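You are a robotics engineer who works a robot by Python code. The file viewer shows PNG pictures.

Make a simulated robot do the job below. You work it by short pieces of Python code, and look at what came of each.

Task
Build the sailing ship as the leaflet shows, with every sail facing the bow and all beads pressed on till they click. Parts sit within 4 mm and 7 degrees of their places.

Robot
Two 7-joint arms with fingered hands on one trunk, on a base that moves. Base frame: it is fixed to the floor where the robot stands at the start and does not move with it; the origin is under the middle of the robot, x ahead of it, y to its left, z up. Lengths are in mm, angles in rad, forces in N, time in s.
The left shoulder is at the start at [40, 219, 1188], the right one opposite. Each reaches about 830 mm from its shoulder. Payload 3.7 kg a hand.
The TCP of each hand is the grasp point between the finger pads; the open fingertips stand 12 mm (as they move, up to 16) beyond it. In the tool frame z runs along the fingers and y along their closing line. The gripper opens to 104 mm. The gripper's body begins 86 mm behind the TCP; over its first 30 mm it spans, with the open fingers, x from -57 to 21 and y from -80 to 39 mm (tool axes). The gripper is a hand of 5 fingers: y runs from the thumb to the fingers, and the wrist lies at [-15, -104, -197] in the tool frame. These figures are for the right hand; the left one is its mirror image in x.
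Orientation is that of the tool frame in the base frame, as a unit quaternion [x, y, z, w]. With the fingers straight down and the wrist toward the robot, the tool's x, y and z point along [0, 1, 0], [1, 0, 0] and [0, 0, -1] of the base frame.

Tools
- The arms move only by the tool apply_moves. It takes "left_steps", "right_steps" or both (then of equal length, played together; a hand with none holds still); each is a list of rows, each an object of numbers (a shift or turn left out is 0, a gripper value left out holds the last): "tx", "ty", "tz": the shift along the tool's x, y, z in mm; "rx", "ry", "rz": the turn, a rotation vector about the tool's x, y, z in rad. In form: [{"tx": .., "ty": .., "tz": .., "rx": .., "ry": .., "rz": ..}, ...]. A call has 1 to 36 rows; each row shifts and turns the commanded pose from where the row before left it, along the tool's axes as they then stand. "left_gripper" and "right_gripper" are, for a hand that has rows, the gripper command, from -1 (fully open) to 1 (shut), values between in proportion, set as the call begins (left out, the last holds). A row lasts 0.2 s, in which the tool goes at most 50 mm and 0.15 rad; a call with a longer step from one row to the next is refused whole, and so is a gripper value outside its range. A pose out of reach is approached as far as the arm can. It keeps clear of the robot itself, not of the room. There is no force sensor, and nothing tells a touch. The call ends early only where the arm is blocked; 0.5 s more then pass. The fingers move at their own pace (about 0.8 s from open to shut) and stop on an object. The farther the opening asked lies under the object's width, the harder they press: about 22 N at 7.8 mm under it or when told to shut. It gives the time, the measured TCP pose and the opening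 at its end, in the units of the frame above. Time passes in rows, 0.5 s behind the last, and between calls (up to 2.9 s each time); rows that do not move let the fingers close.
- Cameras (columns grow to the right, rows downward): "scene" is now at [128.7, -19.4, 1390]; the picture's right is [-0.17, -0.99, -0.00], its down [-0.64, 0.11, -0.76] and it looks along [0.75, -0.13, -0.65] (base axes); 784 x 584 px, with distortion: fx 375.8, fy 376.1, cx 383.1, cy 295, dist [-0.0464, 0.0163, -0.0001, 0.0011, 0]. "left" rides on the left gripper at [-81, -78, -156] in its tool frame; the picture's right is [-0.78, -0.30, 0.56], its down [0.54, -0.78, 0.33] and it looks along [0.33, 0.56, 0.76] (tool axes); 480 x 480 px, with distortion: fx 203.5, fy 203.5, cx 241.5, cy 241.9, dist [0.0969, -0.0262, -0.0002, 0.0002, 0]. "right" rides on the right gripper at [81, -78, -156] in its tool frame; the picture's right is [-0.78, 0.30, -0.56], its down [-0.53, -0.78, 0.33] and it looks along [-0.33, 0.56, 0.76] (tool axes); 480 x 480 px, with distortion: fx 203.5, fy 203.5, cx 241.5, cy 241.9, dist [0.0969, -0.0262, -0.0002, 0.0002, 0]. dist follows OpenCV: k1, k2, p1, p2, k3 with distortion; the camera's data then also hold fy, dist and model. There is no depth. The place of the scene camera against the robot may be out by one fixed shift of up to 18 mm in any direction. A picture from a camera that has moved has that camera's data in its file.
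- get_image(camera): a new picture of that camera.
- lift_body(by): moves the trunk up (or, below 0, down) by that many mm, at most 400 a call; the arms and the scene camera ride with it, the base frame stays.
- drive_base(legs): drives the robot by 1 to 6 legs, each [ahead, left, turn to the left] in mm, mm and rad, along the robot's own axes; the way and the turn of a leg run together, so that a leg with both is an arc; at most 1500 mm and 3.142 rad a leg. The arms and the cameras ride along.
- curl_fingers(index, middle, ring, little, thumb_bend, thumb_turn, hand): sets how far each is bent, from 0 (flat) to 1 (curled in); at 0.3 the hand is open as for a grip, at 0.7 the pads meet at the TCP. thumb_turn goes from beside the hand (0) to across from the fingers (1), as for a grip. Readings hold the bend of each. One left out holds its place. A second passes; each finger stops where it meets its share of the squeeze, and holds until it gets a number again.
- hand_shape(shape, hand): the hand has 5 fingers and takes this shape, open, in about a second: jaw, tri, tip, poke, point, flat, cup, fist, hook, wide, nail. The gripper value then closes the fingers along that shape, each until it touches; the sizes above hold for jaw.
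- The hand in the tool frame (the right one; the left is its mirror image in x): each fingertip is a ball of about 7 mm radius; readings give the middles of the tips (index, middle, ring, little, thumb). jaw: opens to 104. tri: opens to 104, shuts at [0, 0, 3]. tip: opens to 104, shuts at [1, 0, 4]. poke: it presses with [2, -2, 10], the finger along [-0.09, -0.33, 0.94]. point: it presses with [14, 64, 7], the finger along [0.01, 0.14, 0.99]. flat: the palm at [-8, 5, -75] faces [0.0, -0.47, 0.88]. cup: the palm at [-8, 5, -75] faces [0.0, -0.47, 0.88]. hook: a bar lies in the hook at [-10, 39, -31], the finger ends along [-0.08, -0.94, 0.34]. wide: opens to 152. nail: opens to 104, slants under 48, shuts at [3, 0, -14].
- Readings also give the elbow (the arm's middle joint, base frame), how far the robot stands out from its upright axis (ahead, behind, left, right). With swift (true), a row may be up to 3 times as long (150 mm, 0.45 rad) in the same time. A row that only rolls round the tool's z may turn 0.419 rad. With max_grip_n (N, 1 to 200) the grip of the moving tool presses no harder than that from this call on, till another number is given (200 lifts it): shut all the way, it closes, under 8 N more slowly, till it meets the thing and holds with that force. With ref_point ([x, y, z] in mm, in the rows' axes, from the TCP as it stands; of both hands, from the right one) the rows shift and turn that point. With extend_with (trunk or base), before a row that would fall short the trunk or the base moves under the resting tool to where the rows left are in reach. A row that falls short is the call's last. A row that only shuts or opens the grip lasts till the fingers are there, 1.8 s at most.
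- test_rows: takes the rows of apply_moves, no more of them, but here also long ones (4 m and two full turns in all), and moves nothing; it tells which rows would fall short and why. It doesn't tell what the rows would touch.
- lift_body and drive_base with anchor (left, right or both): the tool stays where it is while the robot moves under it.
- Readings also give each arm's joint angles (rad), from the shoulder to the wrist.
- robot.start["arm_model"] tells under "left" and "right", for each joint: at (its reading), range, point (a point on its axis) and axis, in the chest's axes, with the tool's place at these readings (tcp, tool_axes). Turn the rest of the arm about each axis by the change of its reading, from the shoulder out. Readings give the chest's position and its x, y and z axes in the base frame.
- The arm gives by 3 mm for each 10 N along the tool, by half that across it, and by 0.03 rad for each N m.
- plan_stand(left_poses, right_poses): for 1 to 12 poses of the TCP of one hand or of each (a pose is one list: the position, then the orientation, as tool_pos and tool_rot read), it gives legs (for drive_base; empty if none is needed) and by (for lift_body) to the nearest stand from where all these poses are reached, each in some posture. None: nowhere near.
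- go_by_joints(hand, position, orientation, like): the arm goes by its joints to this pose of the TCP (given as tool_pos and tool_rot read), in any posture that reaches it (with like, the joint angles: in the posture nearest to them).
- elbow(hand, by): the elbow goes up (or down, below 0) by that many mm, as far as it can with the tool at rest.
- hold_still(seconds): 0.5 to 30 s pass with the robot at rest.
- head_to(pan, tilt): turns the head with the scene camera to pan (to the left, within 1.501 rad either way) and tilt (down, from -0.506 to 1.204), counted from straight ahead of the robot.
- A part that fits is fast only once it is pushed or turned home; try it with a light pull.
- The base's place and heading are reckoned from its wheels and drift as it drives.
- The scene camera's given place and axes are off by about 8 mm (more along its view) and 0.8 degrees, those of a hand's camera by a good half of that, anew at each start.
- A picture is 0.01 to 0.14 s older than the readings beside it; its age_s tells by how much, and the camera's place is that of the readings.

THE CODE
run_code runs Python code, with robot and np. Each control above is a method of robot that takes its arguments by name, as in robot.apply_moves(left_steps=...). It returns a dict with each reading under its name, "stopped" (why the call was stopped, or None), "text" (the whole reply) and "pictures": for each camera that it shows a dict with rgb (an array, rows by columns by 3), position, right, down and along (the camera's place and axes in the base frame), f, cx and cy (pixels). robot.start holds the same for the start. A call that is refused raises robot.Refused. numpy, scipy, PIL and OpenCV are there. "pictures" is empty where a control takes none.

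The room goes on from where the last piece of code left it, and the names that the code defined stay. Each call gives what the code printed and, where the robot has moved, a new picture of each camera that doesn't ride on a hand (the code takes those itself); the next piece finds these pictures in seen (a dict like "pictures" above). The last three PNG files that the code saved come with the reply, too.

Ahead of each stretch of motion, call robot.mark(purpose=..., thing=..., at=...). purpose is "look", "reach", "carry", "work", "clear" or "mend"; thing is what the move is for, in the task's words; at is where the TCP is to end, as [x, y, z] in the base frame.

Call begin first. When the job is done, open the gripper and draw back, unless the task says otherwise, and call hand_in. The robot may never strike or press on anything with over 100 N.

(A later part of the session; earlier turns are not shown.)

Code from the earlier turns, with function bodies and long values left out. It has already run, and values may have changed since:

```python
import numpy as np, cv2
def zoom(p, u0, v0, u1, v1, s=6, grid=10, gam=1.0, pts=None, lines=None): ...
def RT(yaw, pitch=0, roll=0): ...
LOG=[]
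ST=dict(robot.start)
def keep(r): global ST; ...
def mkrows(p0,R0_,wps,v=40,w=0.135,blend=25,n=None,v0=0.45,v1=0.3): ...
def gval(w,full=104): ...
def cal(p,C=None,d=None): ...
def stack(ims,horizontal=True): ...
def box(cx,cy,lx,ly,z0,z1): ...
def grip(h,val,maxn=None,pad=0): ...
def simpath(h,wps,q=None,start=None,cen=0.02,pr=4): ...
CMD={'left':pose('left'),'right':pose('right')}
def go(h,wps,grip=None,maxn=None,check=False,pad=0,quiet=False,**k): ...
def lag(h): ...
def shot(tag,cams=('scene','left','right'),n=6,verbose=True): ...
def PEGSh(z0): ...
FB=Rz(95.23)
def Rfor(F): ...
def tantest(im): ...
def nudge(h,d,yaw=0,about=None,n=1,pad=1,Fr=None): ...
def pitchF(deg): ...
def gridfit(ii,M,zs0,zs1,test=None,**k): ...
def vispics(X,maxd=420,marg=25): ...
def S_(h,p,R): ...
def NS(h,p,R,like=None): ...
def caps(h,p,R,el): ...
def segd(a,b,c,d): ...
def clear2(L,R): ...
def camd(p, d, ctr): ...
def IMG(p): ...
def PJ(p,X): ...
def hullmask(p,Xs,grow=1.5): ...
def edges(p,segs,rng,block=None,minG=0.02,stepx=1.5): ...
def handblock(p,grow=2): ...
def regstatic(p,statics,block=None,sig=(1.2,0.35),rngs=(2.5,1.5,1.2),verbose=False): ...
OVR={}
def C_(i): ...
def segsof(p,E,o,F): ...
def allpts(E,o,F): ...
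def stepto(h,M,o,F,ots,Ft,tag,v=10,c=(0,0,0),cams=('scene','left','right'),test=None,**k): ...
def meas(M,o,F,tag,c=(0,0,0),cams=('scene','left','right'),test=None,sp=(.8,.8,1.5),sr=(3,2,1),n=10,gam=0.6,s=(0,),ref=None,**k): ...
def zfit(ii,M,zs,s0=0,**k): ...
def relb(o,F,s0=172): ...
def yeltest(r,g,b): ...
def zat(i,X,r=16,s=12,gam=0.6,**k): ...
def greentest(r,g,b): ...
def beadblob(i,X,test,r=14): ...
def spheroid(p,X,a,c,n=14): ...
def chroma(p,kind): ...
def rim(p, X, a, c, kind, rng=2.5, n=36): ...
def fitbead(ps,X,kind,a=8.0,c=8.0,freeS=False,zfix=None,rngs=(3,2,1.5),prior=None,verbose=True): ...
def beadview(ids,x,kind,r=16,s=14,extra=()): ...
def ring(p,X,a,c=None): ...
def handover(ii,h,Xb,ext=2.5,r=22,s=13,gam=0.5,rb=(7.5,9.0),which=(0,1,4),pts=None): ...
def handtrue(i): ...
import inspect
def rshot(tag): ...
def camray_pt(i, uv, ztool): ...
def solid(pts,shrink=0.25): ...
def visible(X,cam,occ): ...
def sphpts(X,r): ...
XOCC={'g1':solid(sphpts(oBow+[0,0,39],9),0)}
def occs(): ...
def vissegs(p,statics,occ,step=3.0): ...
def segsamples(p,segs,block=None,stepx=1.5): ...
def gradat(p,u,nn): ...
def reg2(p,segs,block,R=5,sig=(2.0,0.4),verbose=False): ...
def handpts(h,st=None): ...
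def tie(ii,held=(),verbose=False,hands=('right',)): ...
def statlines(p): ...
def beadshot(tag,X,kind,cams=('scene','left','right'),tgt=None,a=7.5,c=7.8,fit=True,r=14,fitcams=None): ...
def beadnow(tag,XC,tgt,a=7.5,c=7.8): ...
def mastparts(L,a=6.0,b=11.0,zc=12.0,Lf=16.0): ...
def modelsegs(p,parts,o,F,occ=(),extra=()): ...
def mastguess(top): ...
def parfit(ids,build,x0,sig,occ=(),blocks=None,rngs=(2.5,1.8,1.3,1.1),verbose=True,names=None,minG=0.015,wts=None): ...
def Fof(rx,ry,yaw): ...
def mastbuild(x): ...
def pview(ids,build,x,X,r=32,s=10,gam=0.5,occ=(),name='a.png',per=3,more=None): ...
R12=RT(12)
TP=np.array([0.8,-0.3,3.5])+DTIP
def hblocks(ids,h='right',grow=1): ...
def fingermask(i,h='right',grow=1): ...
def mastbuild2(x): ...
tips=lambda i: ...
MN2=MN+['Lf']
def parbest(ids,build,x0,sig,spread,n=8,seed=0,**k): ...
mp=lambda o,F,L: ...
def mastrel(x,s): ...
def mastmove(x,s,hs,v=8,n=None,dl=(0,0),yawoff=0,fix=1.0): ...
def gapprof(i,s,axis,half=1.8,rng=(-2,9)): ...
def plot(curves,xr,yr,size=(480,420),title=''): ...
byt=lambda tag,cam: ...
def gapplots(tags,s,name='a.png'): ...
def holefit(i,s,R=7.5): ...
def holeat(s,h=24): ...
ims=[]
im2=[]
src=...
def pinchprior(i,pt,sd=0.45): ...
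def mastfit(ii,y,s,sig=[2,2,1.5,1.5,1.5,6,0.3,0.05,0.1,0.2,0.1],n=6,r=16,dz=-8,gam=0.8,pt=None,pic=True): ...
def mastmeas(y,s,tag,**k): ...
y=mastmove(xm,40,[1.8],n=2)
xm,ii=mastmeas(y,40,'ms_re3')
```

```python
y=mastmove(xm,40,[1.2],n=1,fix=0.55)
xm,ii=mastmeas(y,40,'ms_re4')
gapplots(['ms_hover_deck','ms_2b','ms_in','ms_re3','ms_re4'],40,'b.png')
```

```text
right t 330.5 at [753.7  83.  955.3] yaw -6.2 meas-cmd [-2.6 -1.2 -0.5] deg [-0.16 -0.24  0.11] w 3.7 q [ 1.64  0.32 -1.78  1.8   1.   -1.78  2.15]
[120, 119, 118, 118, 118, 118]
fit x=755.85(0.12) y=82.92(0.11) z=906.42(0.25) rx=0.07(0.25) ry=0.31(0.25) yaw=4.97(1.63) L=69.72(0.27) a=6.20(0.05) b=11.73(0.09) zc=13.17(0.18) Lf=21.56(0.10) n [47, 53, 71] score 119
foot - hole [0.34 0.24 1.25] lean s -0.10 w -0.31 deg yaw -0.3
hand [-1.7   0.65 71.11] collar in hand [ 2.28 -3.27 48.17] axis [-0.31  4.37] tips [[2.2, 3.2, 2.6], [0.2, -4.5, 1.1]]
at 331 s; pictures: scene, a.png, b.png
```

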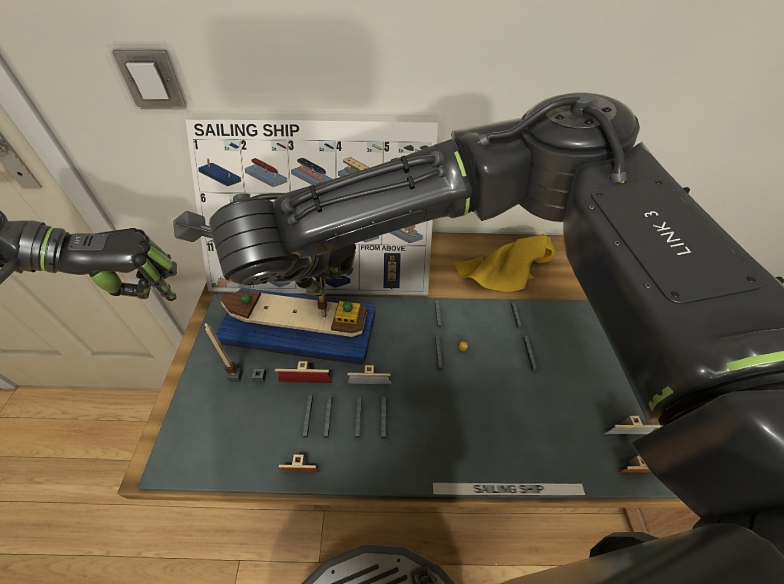

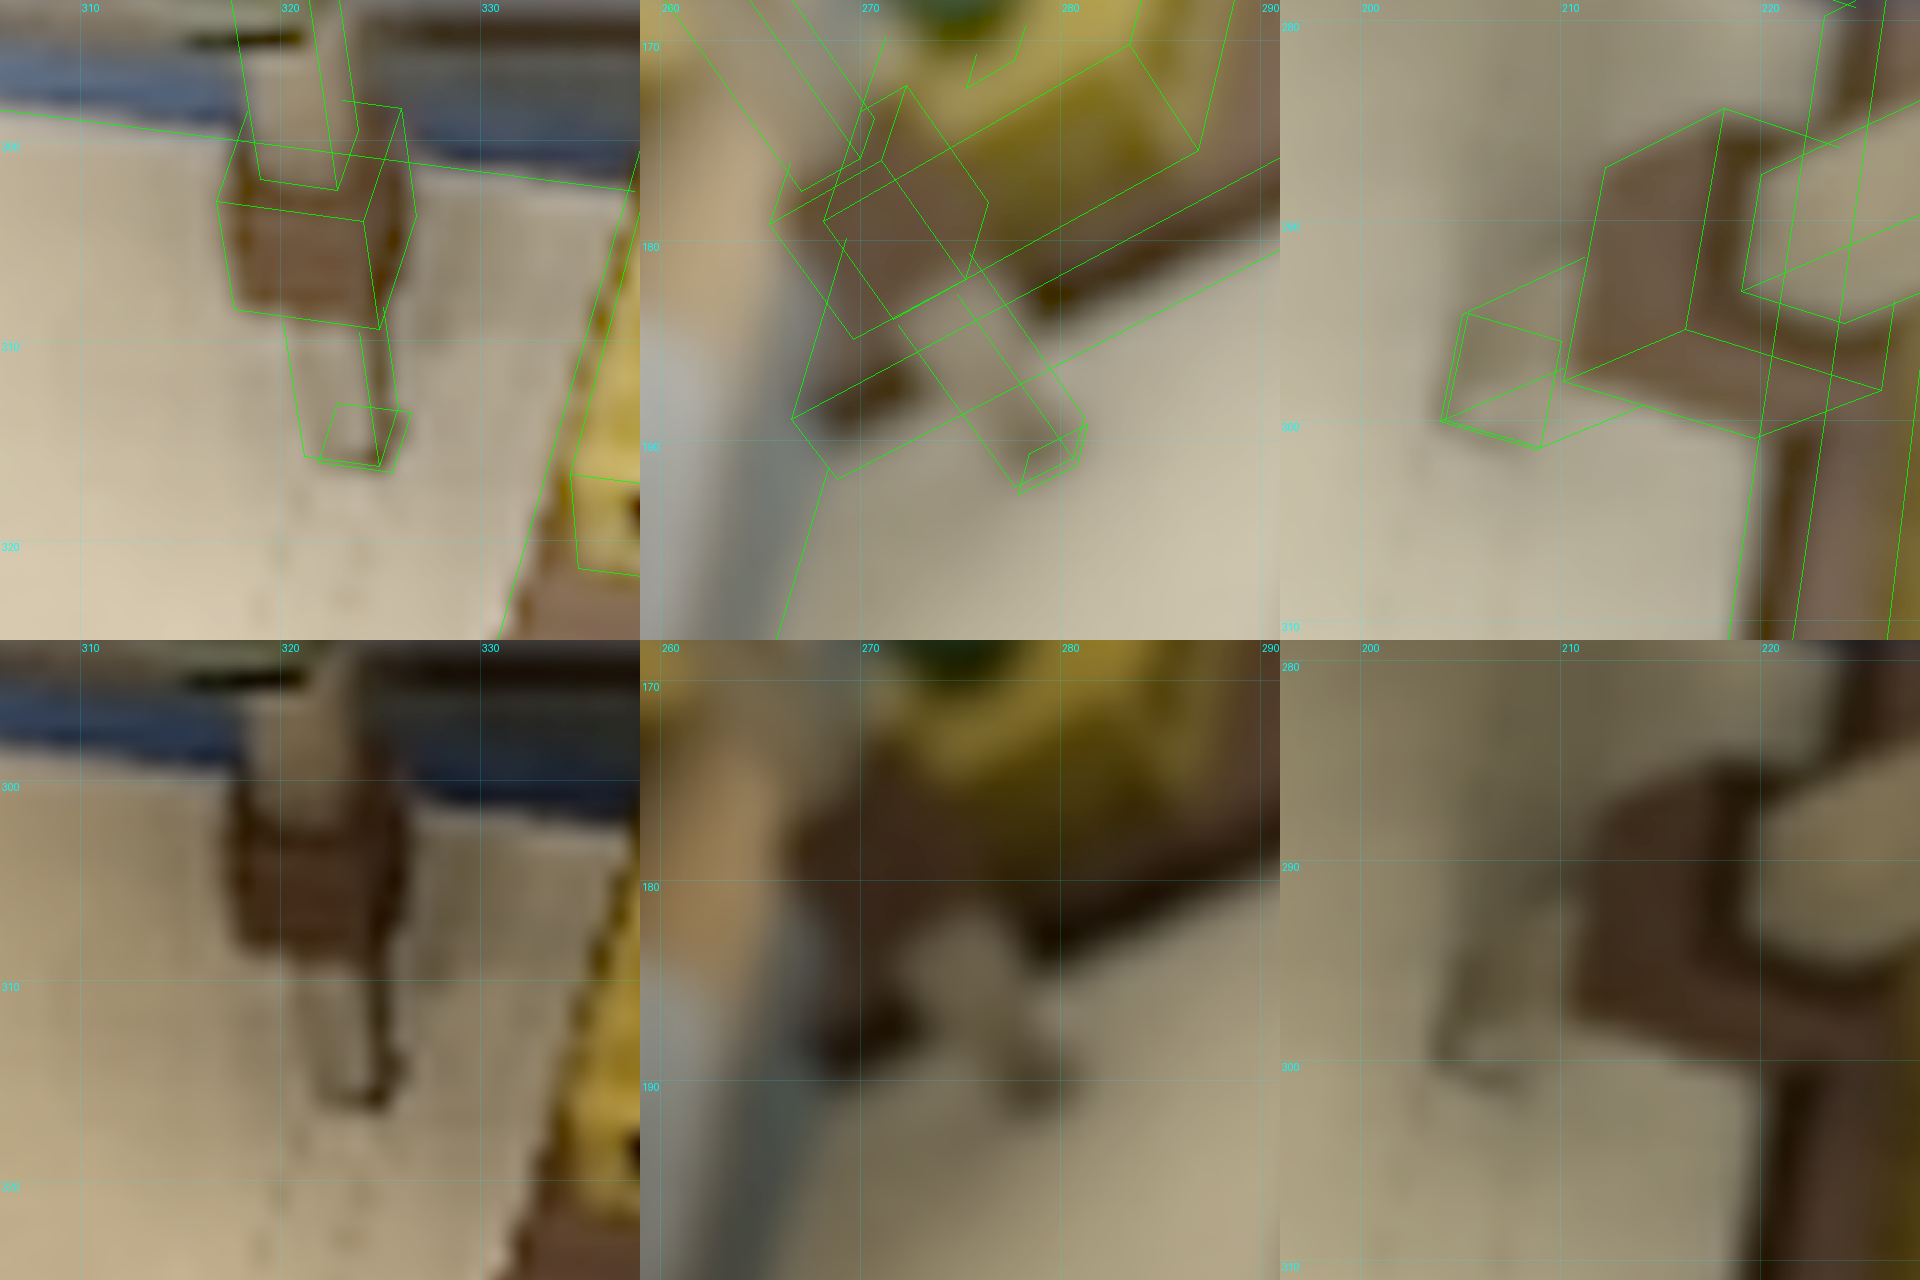

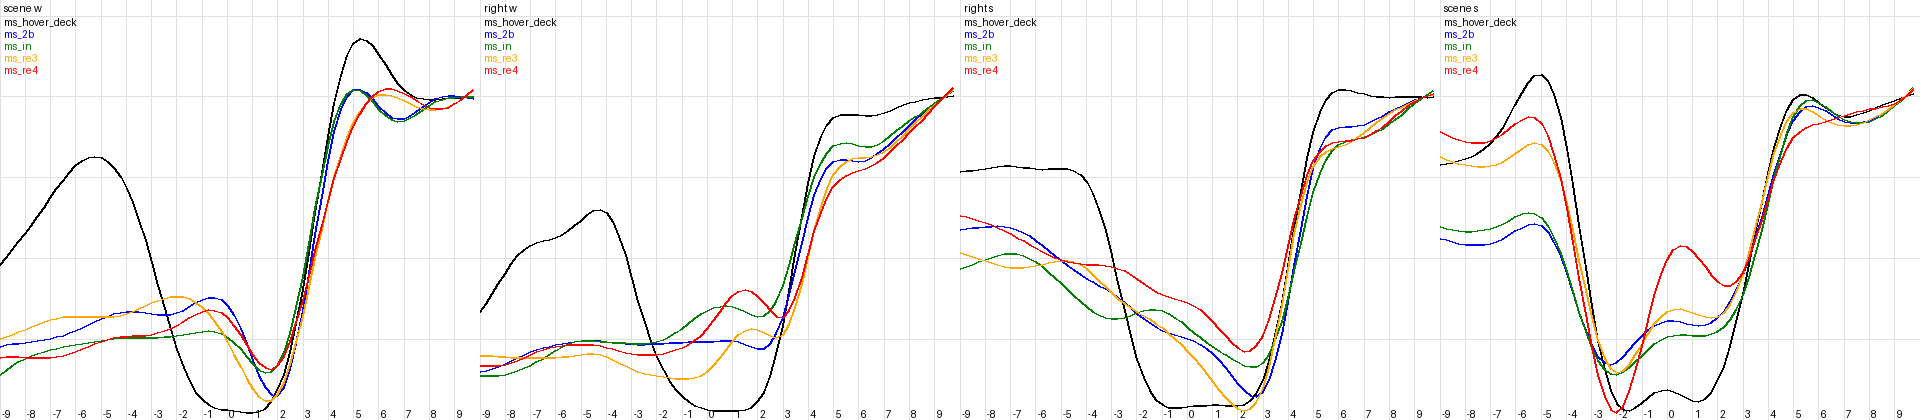

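```python
c,Q=CMD['right']
go('right',[(c+FB@[-0.35,-0.15,-0.3],Q),(c+FB@[-0.35,-0.15,-3.8],Q)],n=3,blend=1,pad=1)
y=xm.copy(); y[:3]+=FB@[-0.35,-0.15,-3.8]
xm,ii=mastmeas(y,40,'ms_in2')
```

```text
right t 331.4 at [754.6  83.1 951.7] yaw -6.2 meas-cmd [-1.8 -0.8 -0.3] deg [-0.16 -0.24  0.11] w 3.9 q [ 1.64  0.32 -1.79  1.8   0.99 -1.78  2.16]
[114, 113, 112, 112, 112, 111]
fit x=756.31(0.12) y=82.66(0.13) z=902.14(0.27) rx=-0.35(0.27) ry=0.44(0.25) yaw=5.50(1.65) L=69.56(0.26) a=6.20(0.05) b=11.76(0.09) zc=13.20(0.18) Lf=21.56(0.10) n [46, 45, 71] score 113
foot - hole [-0.12 -0.13 -3.02] lean s 0.30 w -0.47 deg yaw 0.3
hand [-1.920e+00  3.000e-02  6.637e+01] collar in hand [ 2.32 -3.48 47.68] axis [-0.05  4.52] tips [[2.2, 3.2, 2.6], [0.3, -4.7, 1.5]]
at 331 s; pictures: scene, a.png
```

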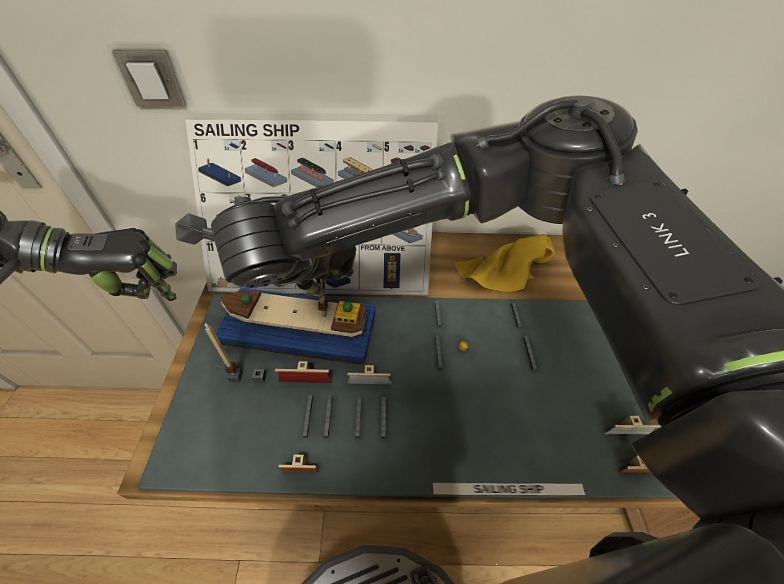

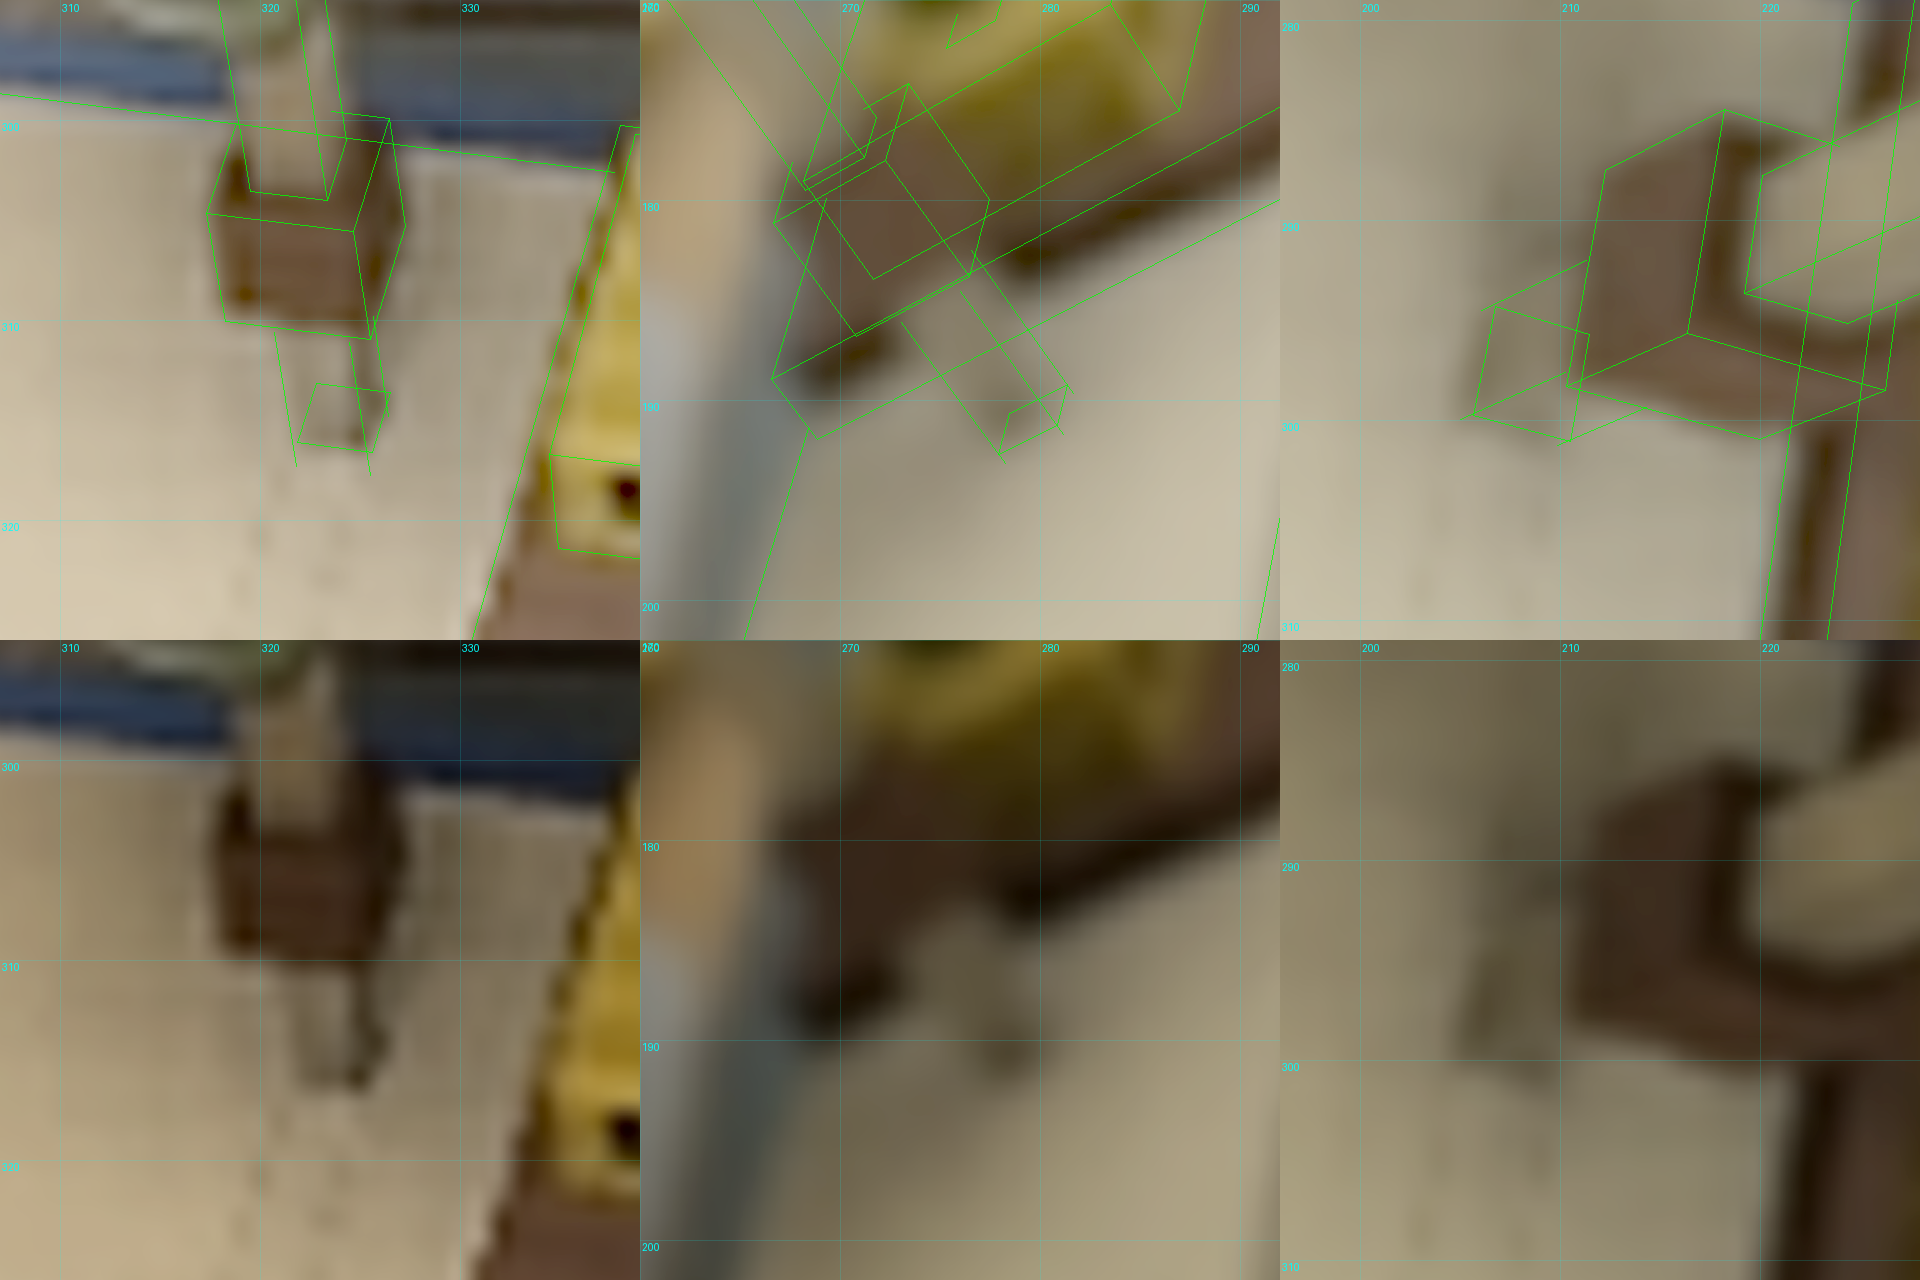

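```python
nudge('right',[0,0.1,-8.0],n=3)
y=xm.copy(); y[:3]+=FB@[0,0.1,-8]
xm,ii=mastmeas(y,40,'ms_in3',dz=0)
```

```text
right t 332.3 at [754.1  82.7 943.2] yaw -6.2 meas-cmd [-2.2 -1.2 -0.8] deg [-0.16 -0.24  0.11] w 2.4 q [ 1.62  0.32 -1.8   1.8   0.97 -1.77  2.17]
[99, 95, 95, 94, 94, 94]
fit x=755.89(0.14) y=82.43(0.16) z=893.91(0.33) rx=-0.88(0.39) ry=-0.01(0.30) yaw=2.92(1.59) L=69.60(0.29) a=6.21(0.05) b=11.80(0.09) zc=13.04(0.18) Lf=21.56(0.10) n [39, 44, 61] score 96
foot - hole [ -0.53   0.16 -11.25] lean s 0.88 w -0.08 deg yaw -2.3
hand [-2.49  0.51 57.89] collar in hand [ 2.65 -3.47 47.43] axis [0.49 4.  ] tips [[2.2, 3.2, 2.6], [0.3, -5.7, 2.3]]
at 332 s; pictures: scene, a.png
```

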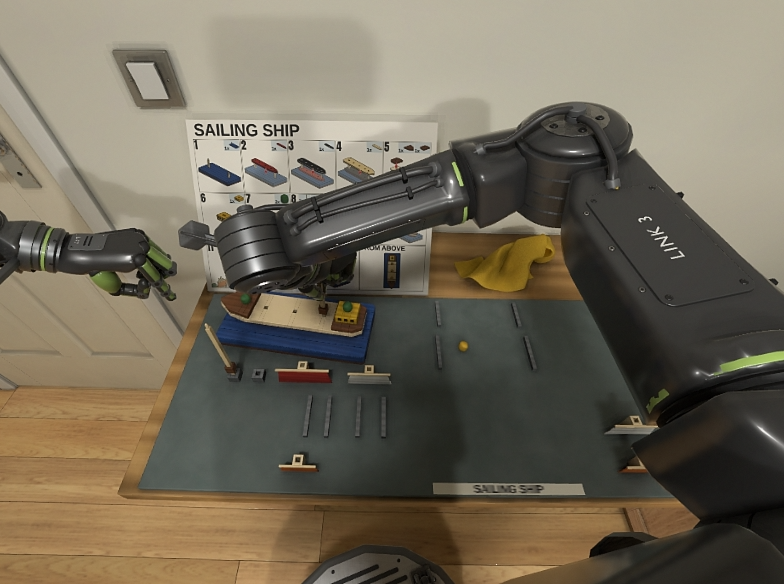

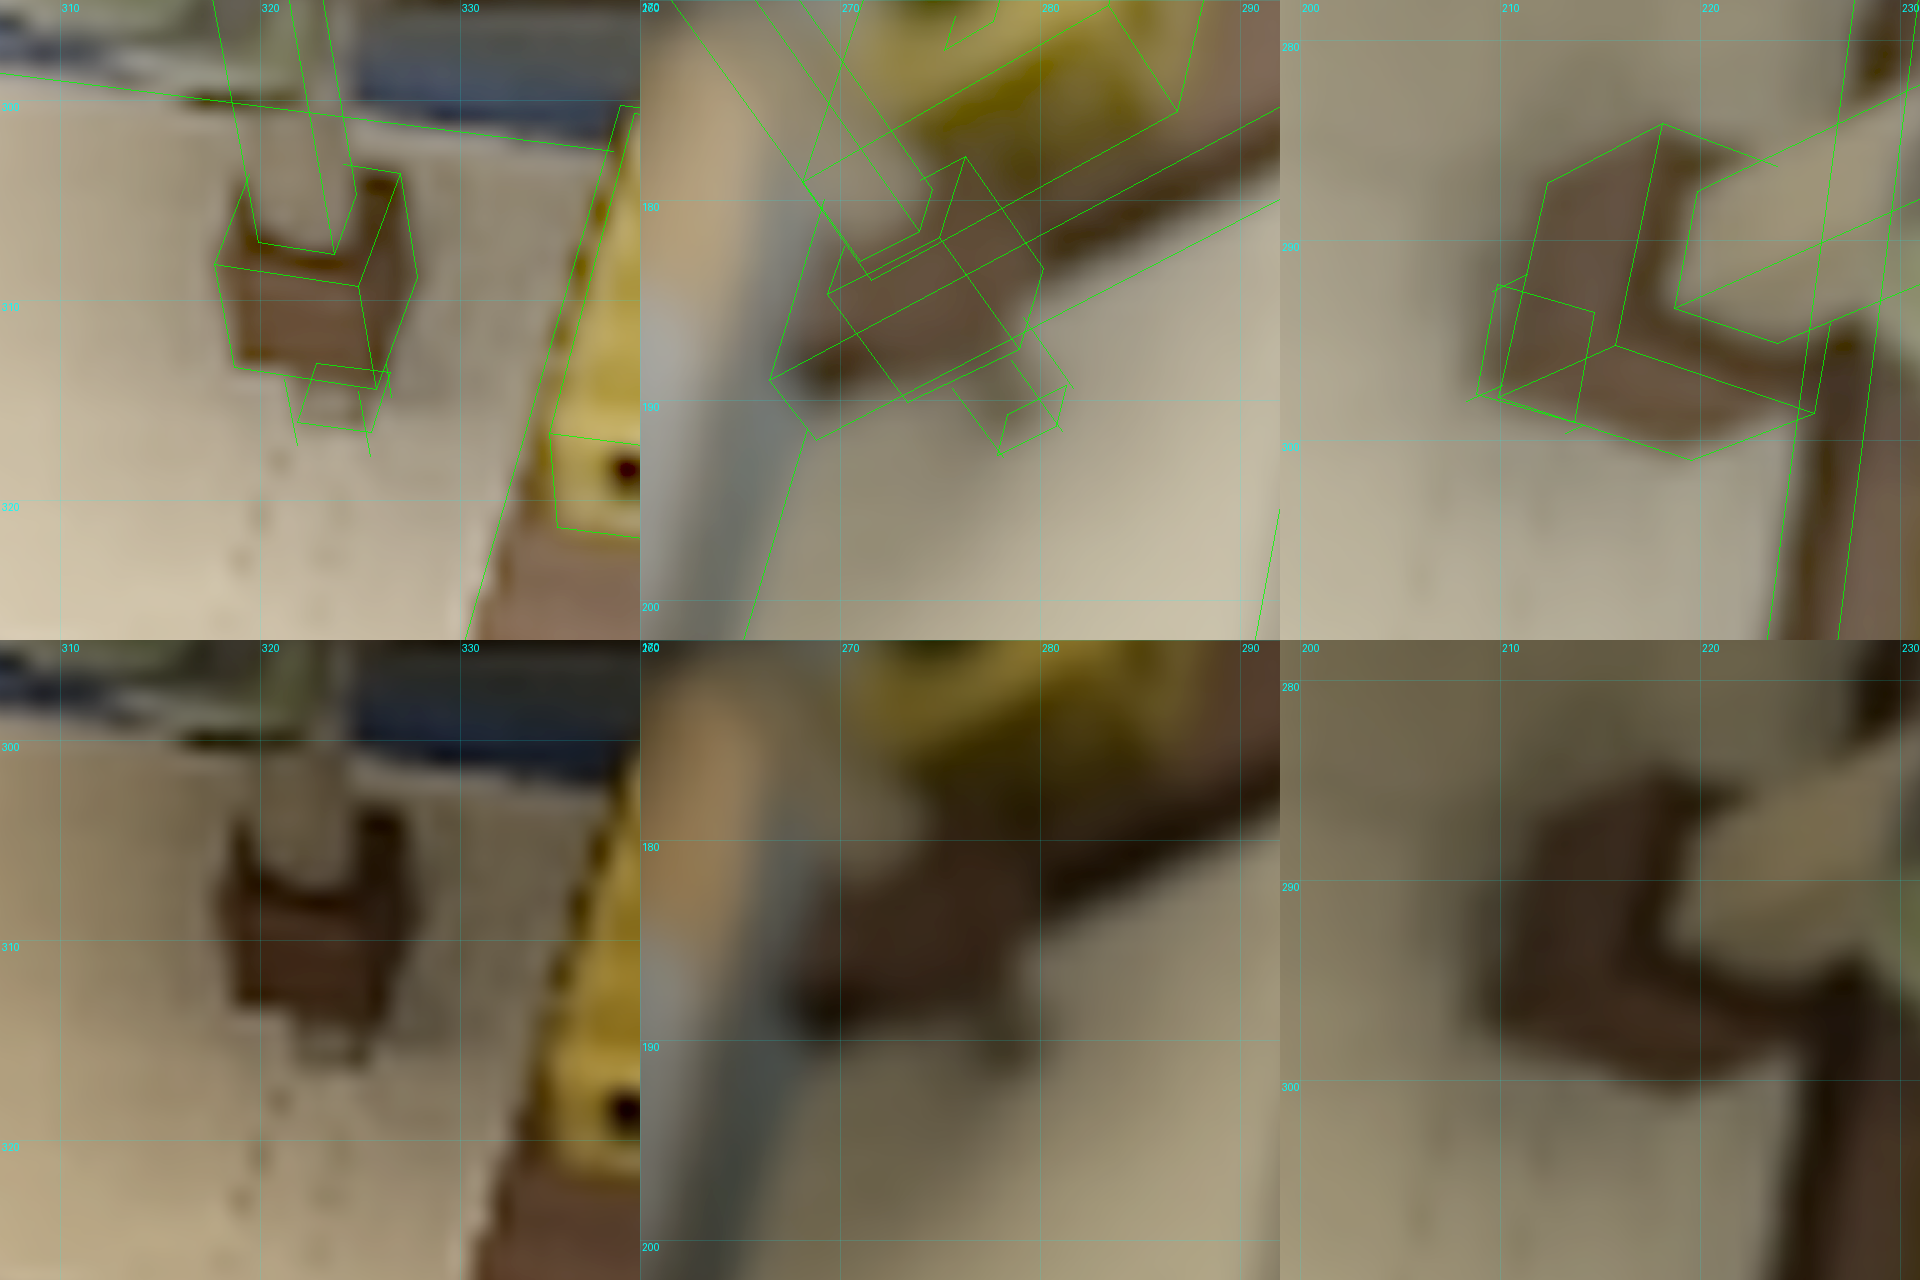

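```python
nudge('right',[0.2,0,-10.3],n=4)
y=xm.copy(); y[:3]+=FB@[0.2,0,-10.3]
xm,ii=mastmeas(y,40,'ms_in4',dz=6)
```

```text
right t 333.7 at [754.1  83.6 932.7] yaw -6.2 meas-cmd [-2.2 -0.5 -1. ] deg [-0.16 -0.24  0.11] w 2.4 q [ 1.6   0.31 -1.81  1.79  0.96 -1.76  2.17]
[83, 82, 82, 81, 81, 81]
fit x=755.96(0.16) y=82.85(0.16) z=884.03(0.30) rx=-0.02(0.33) ry=0.76(0.33) yaw=3.27(1.65) L=69.67(0.28) a=6.21(0.05) b=11.67(0.09) zc=12.93(0.18) Lf=21.56(0.10) n [33, 32, 61] score 82
foot - hole [  0.24   0.31 -21.13] lean s -0.05 w -0.76 deg yaw -2.0
hand [-1.73  0.35 47.93] collar in hand [ 2.36 -3.45 47.35] axis [-0.35  4.84] tips [[2.2, 3.2, 2.6], [0.0, -4.6, 2.5]]
at 334 s; pictures: scene, a.png
```

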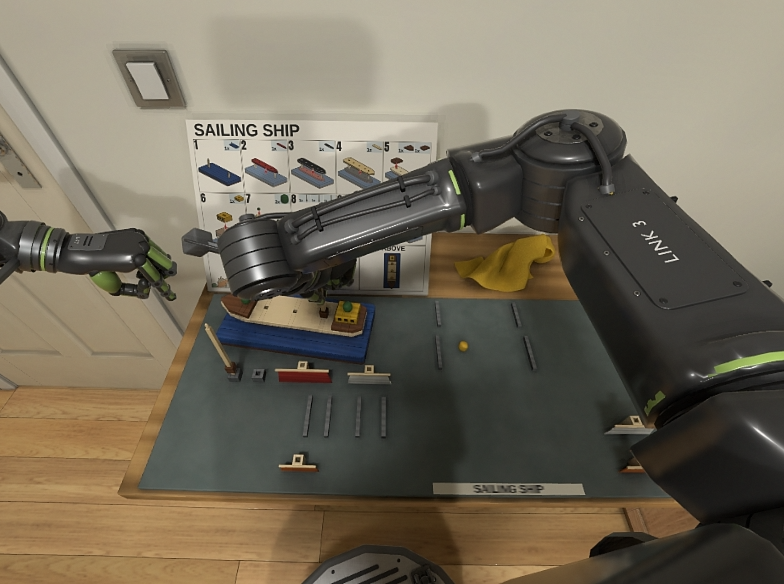

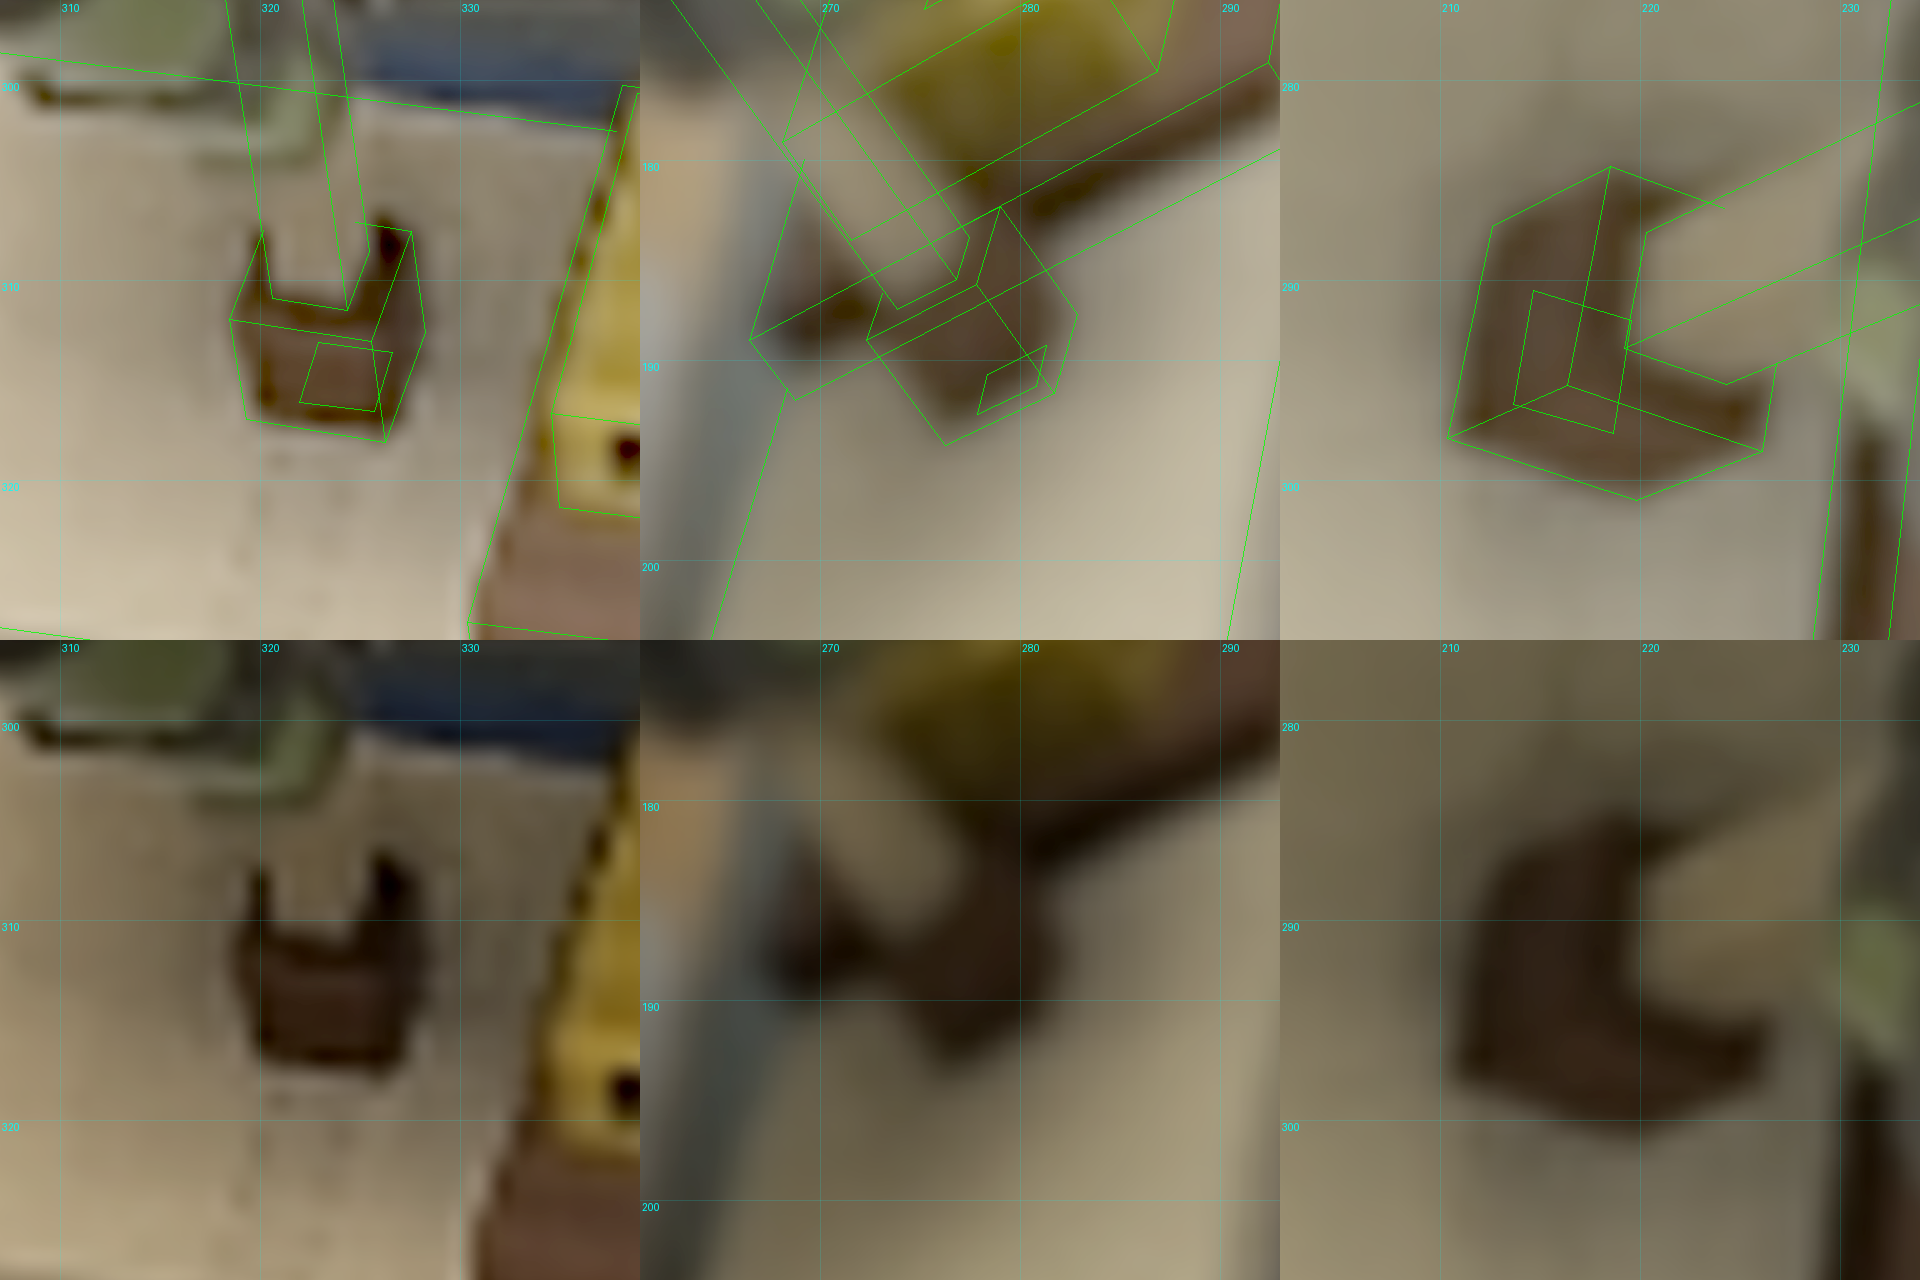

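```python
robot.mark(purpose='work',thing='short mast (seat it)',at=(CMD['right'][0]-[0,0,2]).tolist())
nudge('right',[0,0,-2.0],n=1,pad=0); print(ST['right_fingertips'])
robot.mark(purpose='clear',thing='short mast',at=(CMD['right'][0]+[0,0,45]).tolist())
grip('right',gval(26))
ii=shot('ms_released',verbose=False,n=8); y=xm.copy(); y[2]=883.6; tie(ii,[mp(y[:3],Fof(*y[3:6]),y[6])]); ids=list(ii.values())
xMiz=parbest(ids,mastbuild2,y,[2,2,1.5,2,2,6,1,0.05,0.1,0.2,0],np.array([.6,.6,.6,.4,.4,2,0,0,0,0,0]),occ=occs(),blocks=hblocks(ids,grow=0),names=MN2,n=5,minG=0.012,rngs=(2,1.5,1.2)); mastrel(xMiz,40)
im1=pview(ids,mastbuild2,xMiz,xMiz[:3]+[0,0,38],r=40,s=8,occ=occs(),name=None)
for i in (299,300,301,302,42,51,235): OVR[i]=cal(LOG[i],d=np.zeros(6))
xMd=np.r_[742,-648,859,0,0,12.5,83,6.2,11.7,13.2,12]
im2=pview([299,51,235],mastbuild2,xMd,xMd[:3]+[0,0,40],r=64,s=5,name=None)
stack([im1,im2],horizontal=False).save('a.png')
```

```text
right t 334.1 at [753.4  82.3 932.3] yaw -6.2 meas-cmd [-2.9 -1.8  0.6] deg [-0.16 -0.24  0.11] w 2.5 q [ 1.6   0.31 -1.81  1.79  0.95 -1.76  2.17]
[[3.0, 5.0, 3.6], [-8.5, -2.9, -58.2], [-25.0, -3.8, -66.1], [-37.2, -5.9, -70.9], [0.0, -4.6, 2.5]]
right [753.9  84.  931. ] yaw -6.2 z-axis [ 0.074 -0.011 -0.997] w 24.6 q [ 1.6   0.31 -1.81  1.79  0.95 -1.76  2.17] elbow [745.0, -182.0, 1188.7]
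t 335.4 stopped None chest [293.9, -118.9, 1187.7]
[[0.0, 19.7, 3.7], [-7.9, -4.0, -50.2], [-25.3, -7.3, -55.9], [-36.2, -8.0, -62.4], [0.2, -21.6, 3.5]]
[174, 172, 172, 172, 171]
fit x=755.93(0.19) y=82.88(0.20) z=884.23(0.38) rx=0.15(0.30) ry=0.20(0.26) yaw=3.49(1.20) L=70.29(0.63) a=6.27(0.04) b=11.60(0.09) zc=12.93(0.18) n [52, 62, 112] score 170
foot - hole [  0.32   0.13 -20.93] lean s -0.17 w -0.19 deg yaw -1.7
at 335 s; pictures: scene, a.png
```

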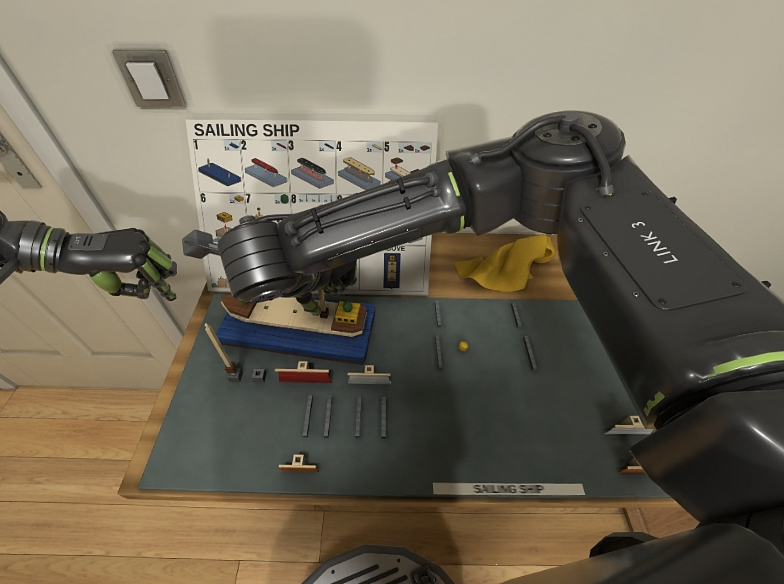

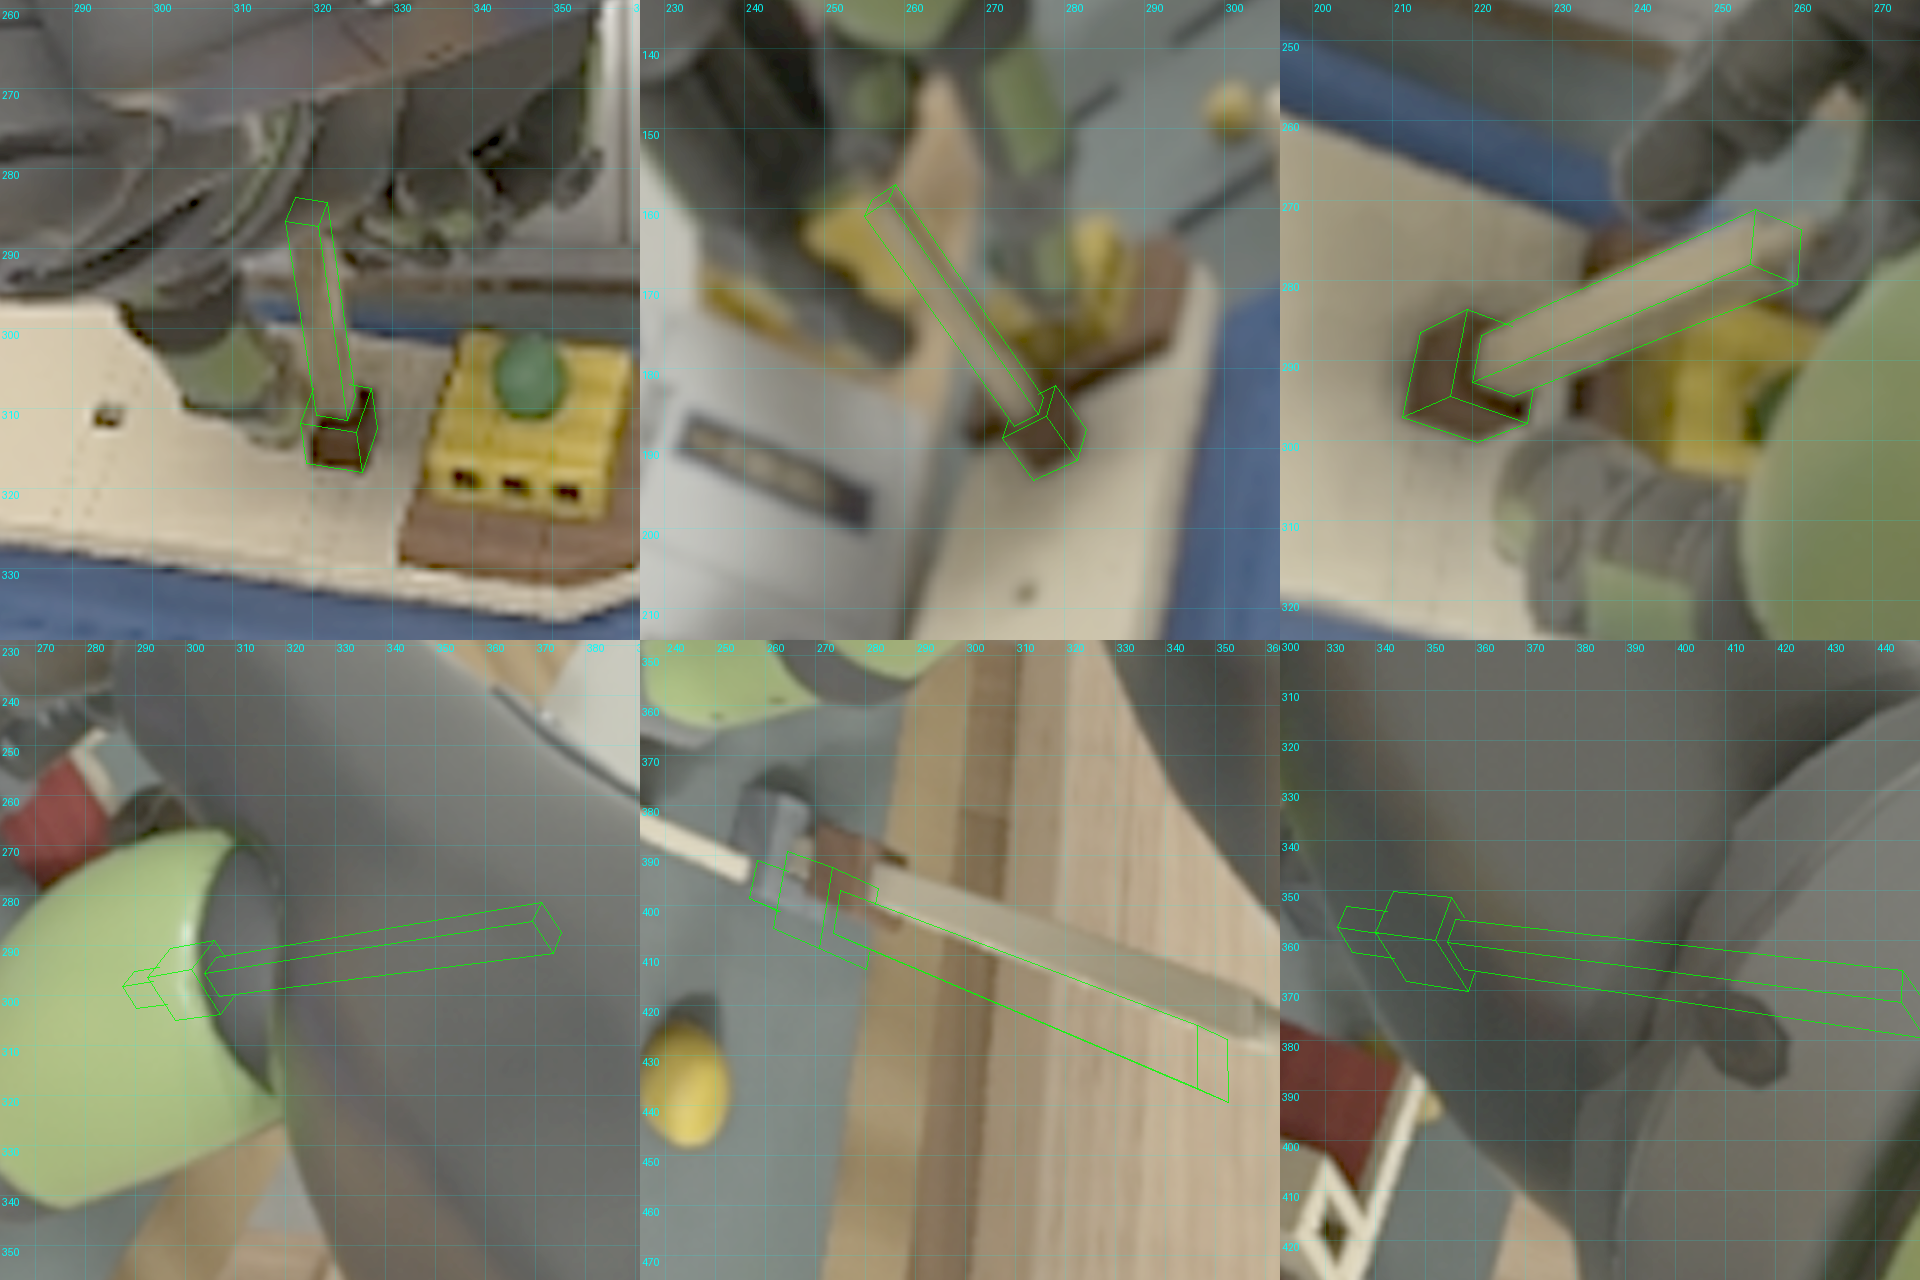

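```python
def mastocc(x,grow=1.0):
    o,F=np.array(x[:3]),Fof(*x[3:6]); return [solid(allpts(box(0,0,6,6,0,x[6]+8),o,F),-grow),solid(allpts(box(0,0,11.5,11.5,0,13.2),o,F),-grow)]
XOCC['miz1'],XOCC['miz2']=mastocc(xMiz)
xMd=np.r_[747,-652,859,0,0,12.5,84,6.2,11.7,13.2,11]
xMd=parbest([51,42],mastbuild2,xMd,[5,5,0.5,0.3,0.3,2,3,0,0,0,0],np.array([2,2,0,0,0,0,1,0,0,0,0]),names=MN2,n=10,rngs=(3.5,2.5,1.5,1.2))
pview([51,42],mastbuild2,xMd,xMd[:3]+[0,0,45],r=64,s=5,name='b.png')
c,Q=CMD['right']
hv=np.array([xMd[0],xMd[1],xMd[2]+xMd[6]+8.7+18])-R12@[TP[0],TP[1],0]
wps=[(c+[0,0,45],Q),(np.array([780,0,995.]),RT(4)),(np.array([835,-290,990.]),RT(10)),(np.array([790,-560,988.]),R12),(hv+[0,0,8],R12),(hv,R12)]
simpath('right',wps,pr=8)
rows=mkrows(*CMD['right'],wps,v=45); print(len(rows)); print(robot.test_rows(right_steps=rows[:36])['text'])
```

```text
[268, 262, 260, 259, 235, 233, 223, 214, 163, 100]
fit x=749.66(0.14) y=-652.03(0.42) z=859.34(0.48) rx=-0.07(0.27) ry=-0.48(0.11) yaw=12.71(0.66) L=84.81(0.43) n [209, 113] score 265
[754.  84. 931.] -6 [ 1.6   0.31 -1.82  1.77  0.95 -1.74  2.17] err 0.0 elbow [ 745. -179. 1192.]
[776.  13. 992.] 2 [ 1.8   0.62 -1.84  2.03  1.06 -1.61  1.96] err 0.0 elbow [ 756. -280. 1245.]
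[ 800. -104.  993.] 6 [ 1.88  1.07 -1.91  2.27  0.99 -1.49  1.71] err 0.0 elbow [ 727. -419. 1233.]
[ 822. -222.  991.] 9 [ 1.91  1.56 -1.91  2.33  0.96 -1.34  1.27] err 0.0 elbow [ 637. -534. 1191.]
[ 827. -340.  990.] 10 [ 1.89  1.96 -1.81  2.26  1.09 -1.2   0.76] err 0.0 elbow [ 527. -586. 1152.]
[ 807. -459.  989.] 11 [ 1.85  2.25 -1.68  2.1   1.32 -1.12  0.25] err 0.0 elbow [ 436. -595. 1136.]
[ 783. -576.  986.] 12 [ 1.84  2.38 -1.61  1.81  1.56 -1.13 -0.24] err 0.0 elbow [ 396. -590. 1131.]
[ 749. -654.  971.] 12 [ 1.86  2.44 -1.59  1.58  1.67 -1.18 -0.55] err 0.0 elbow [ 380. -586. 1123.]
20
every row is in reach
right fingertips at the last pose, as now bent (base frame): [[767.0, -651.0, 966.0], [745.0, -664.0, 1019.0], [746.0, -681.0, 1025.0], [747.0, -692.0, 1031.0], [726.0, -660.0, 966.0]]
at 335 s; pictures: scene, b.png
```

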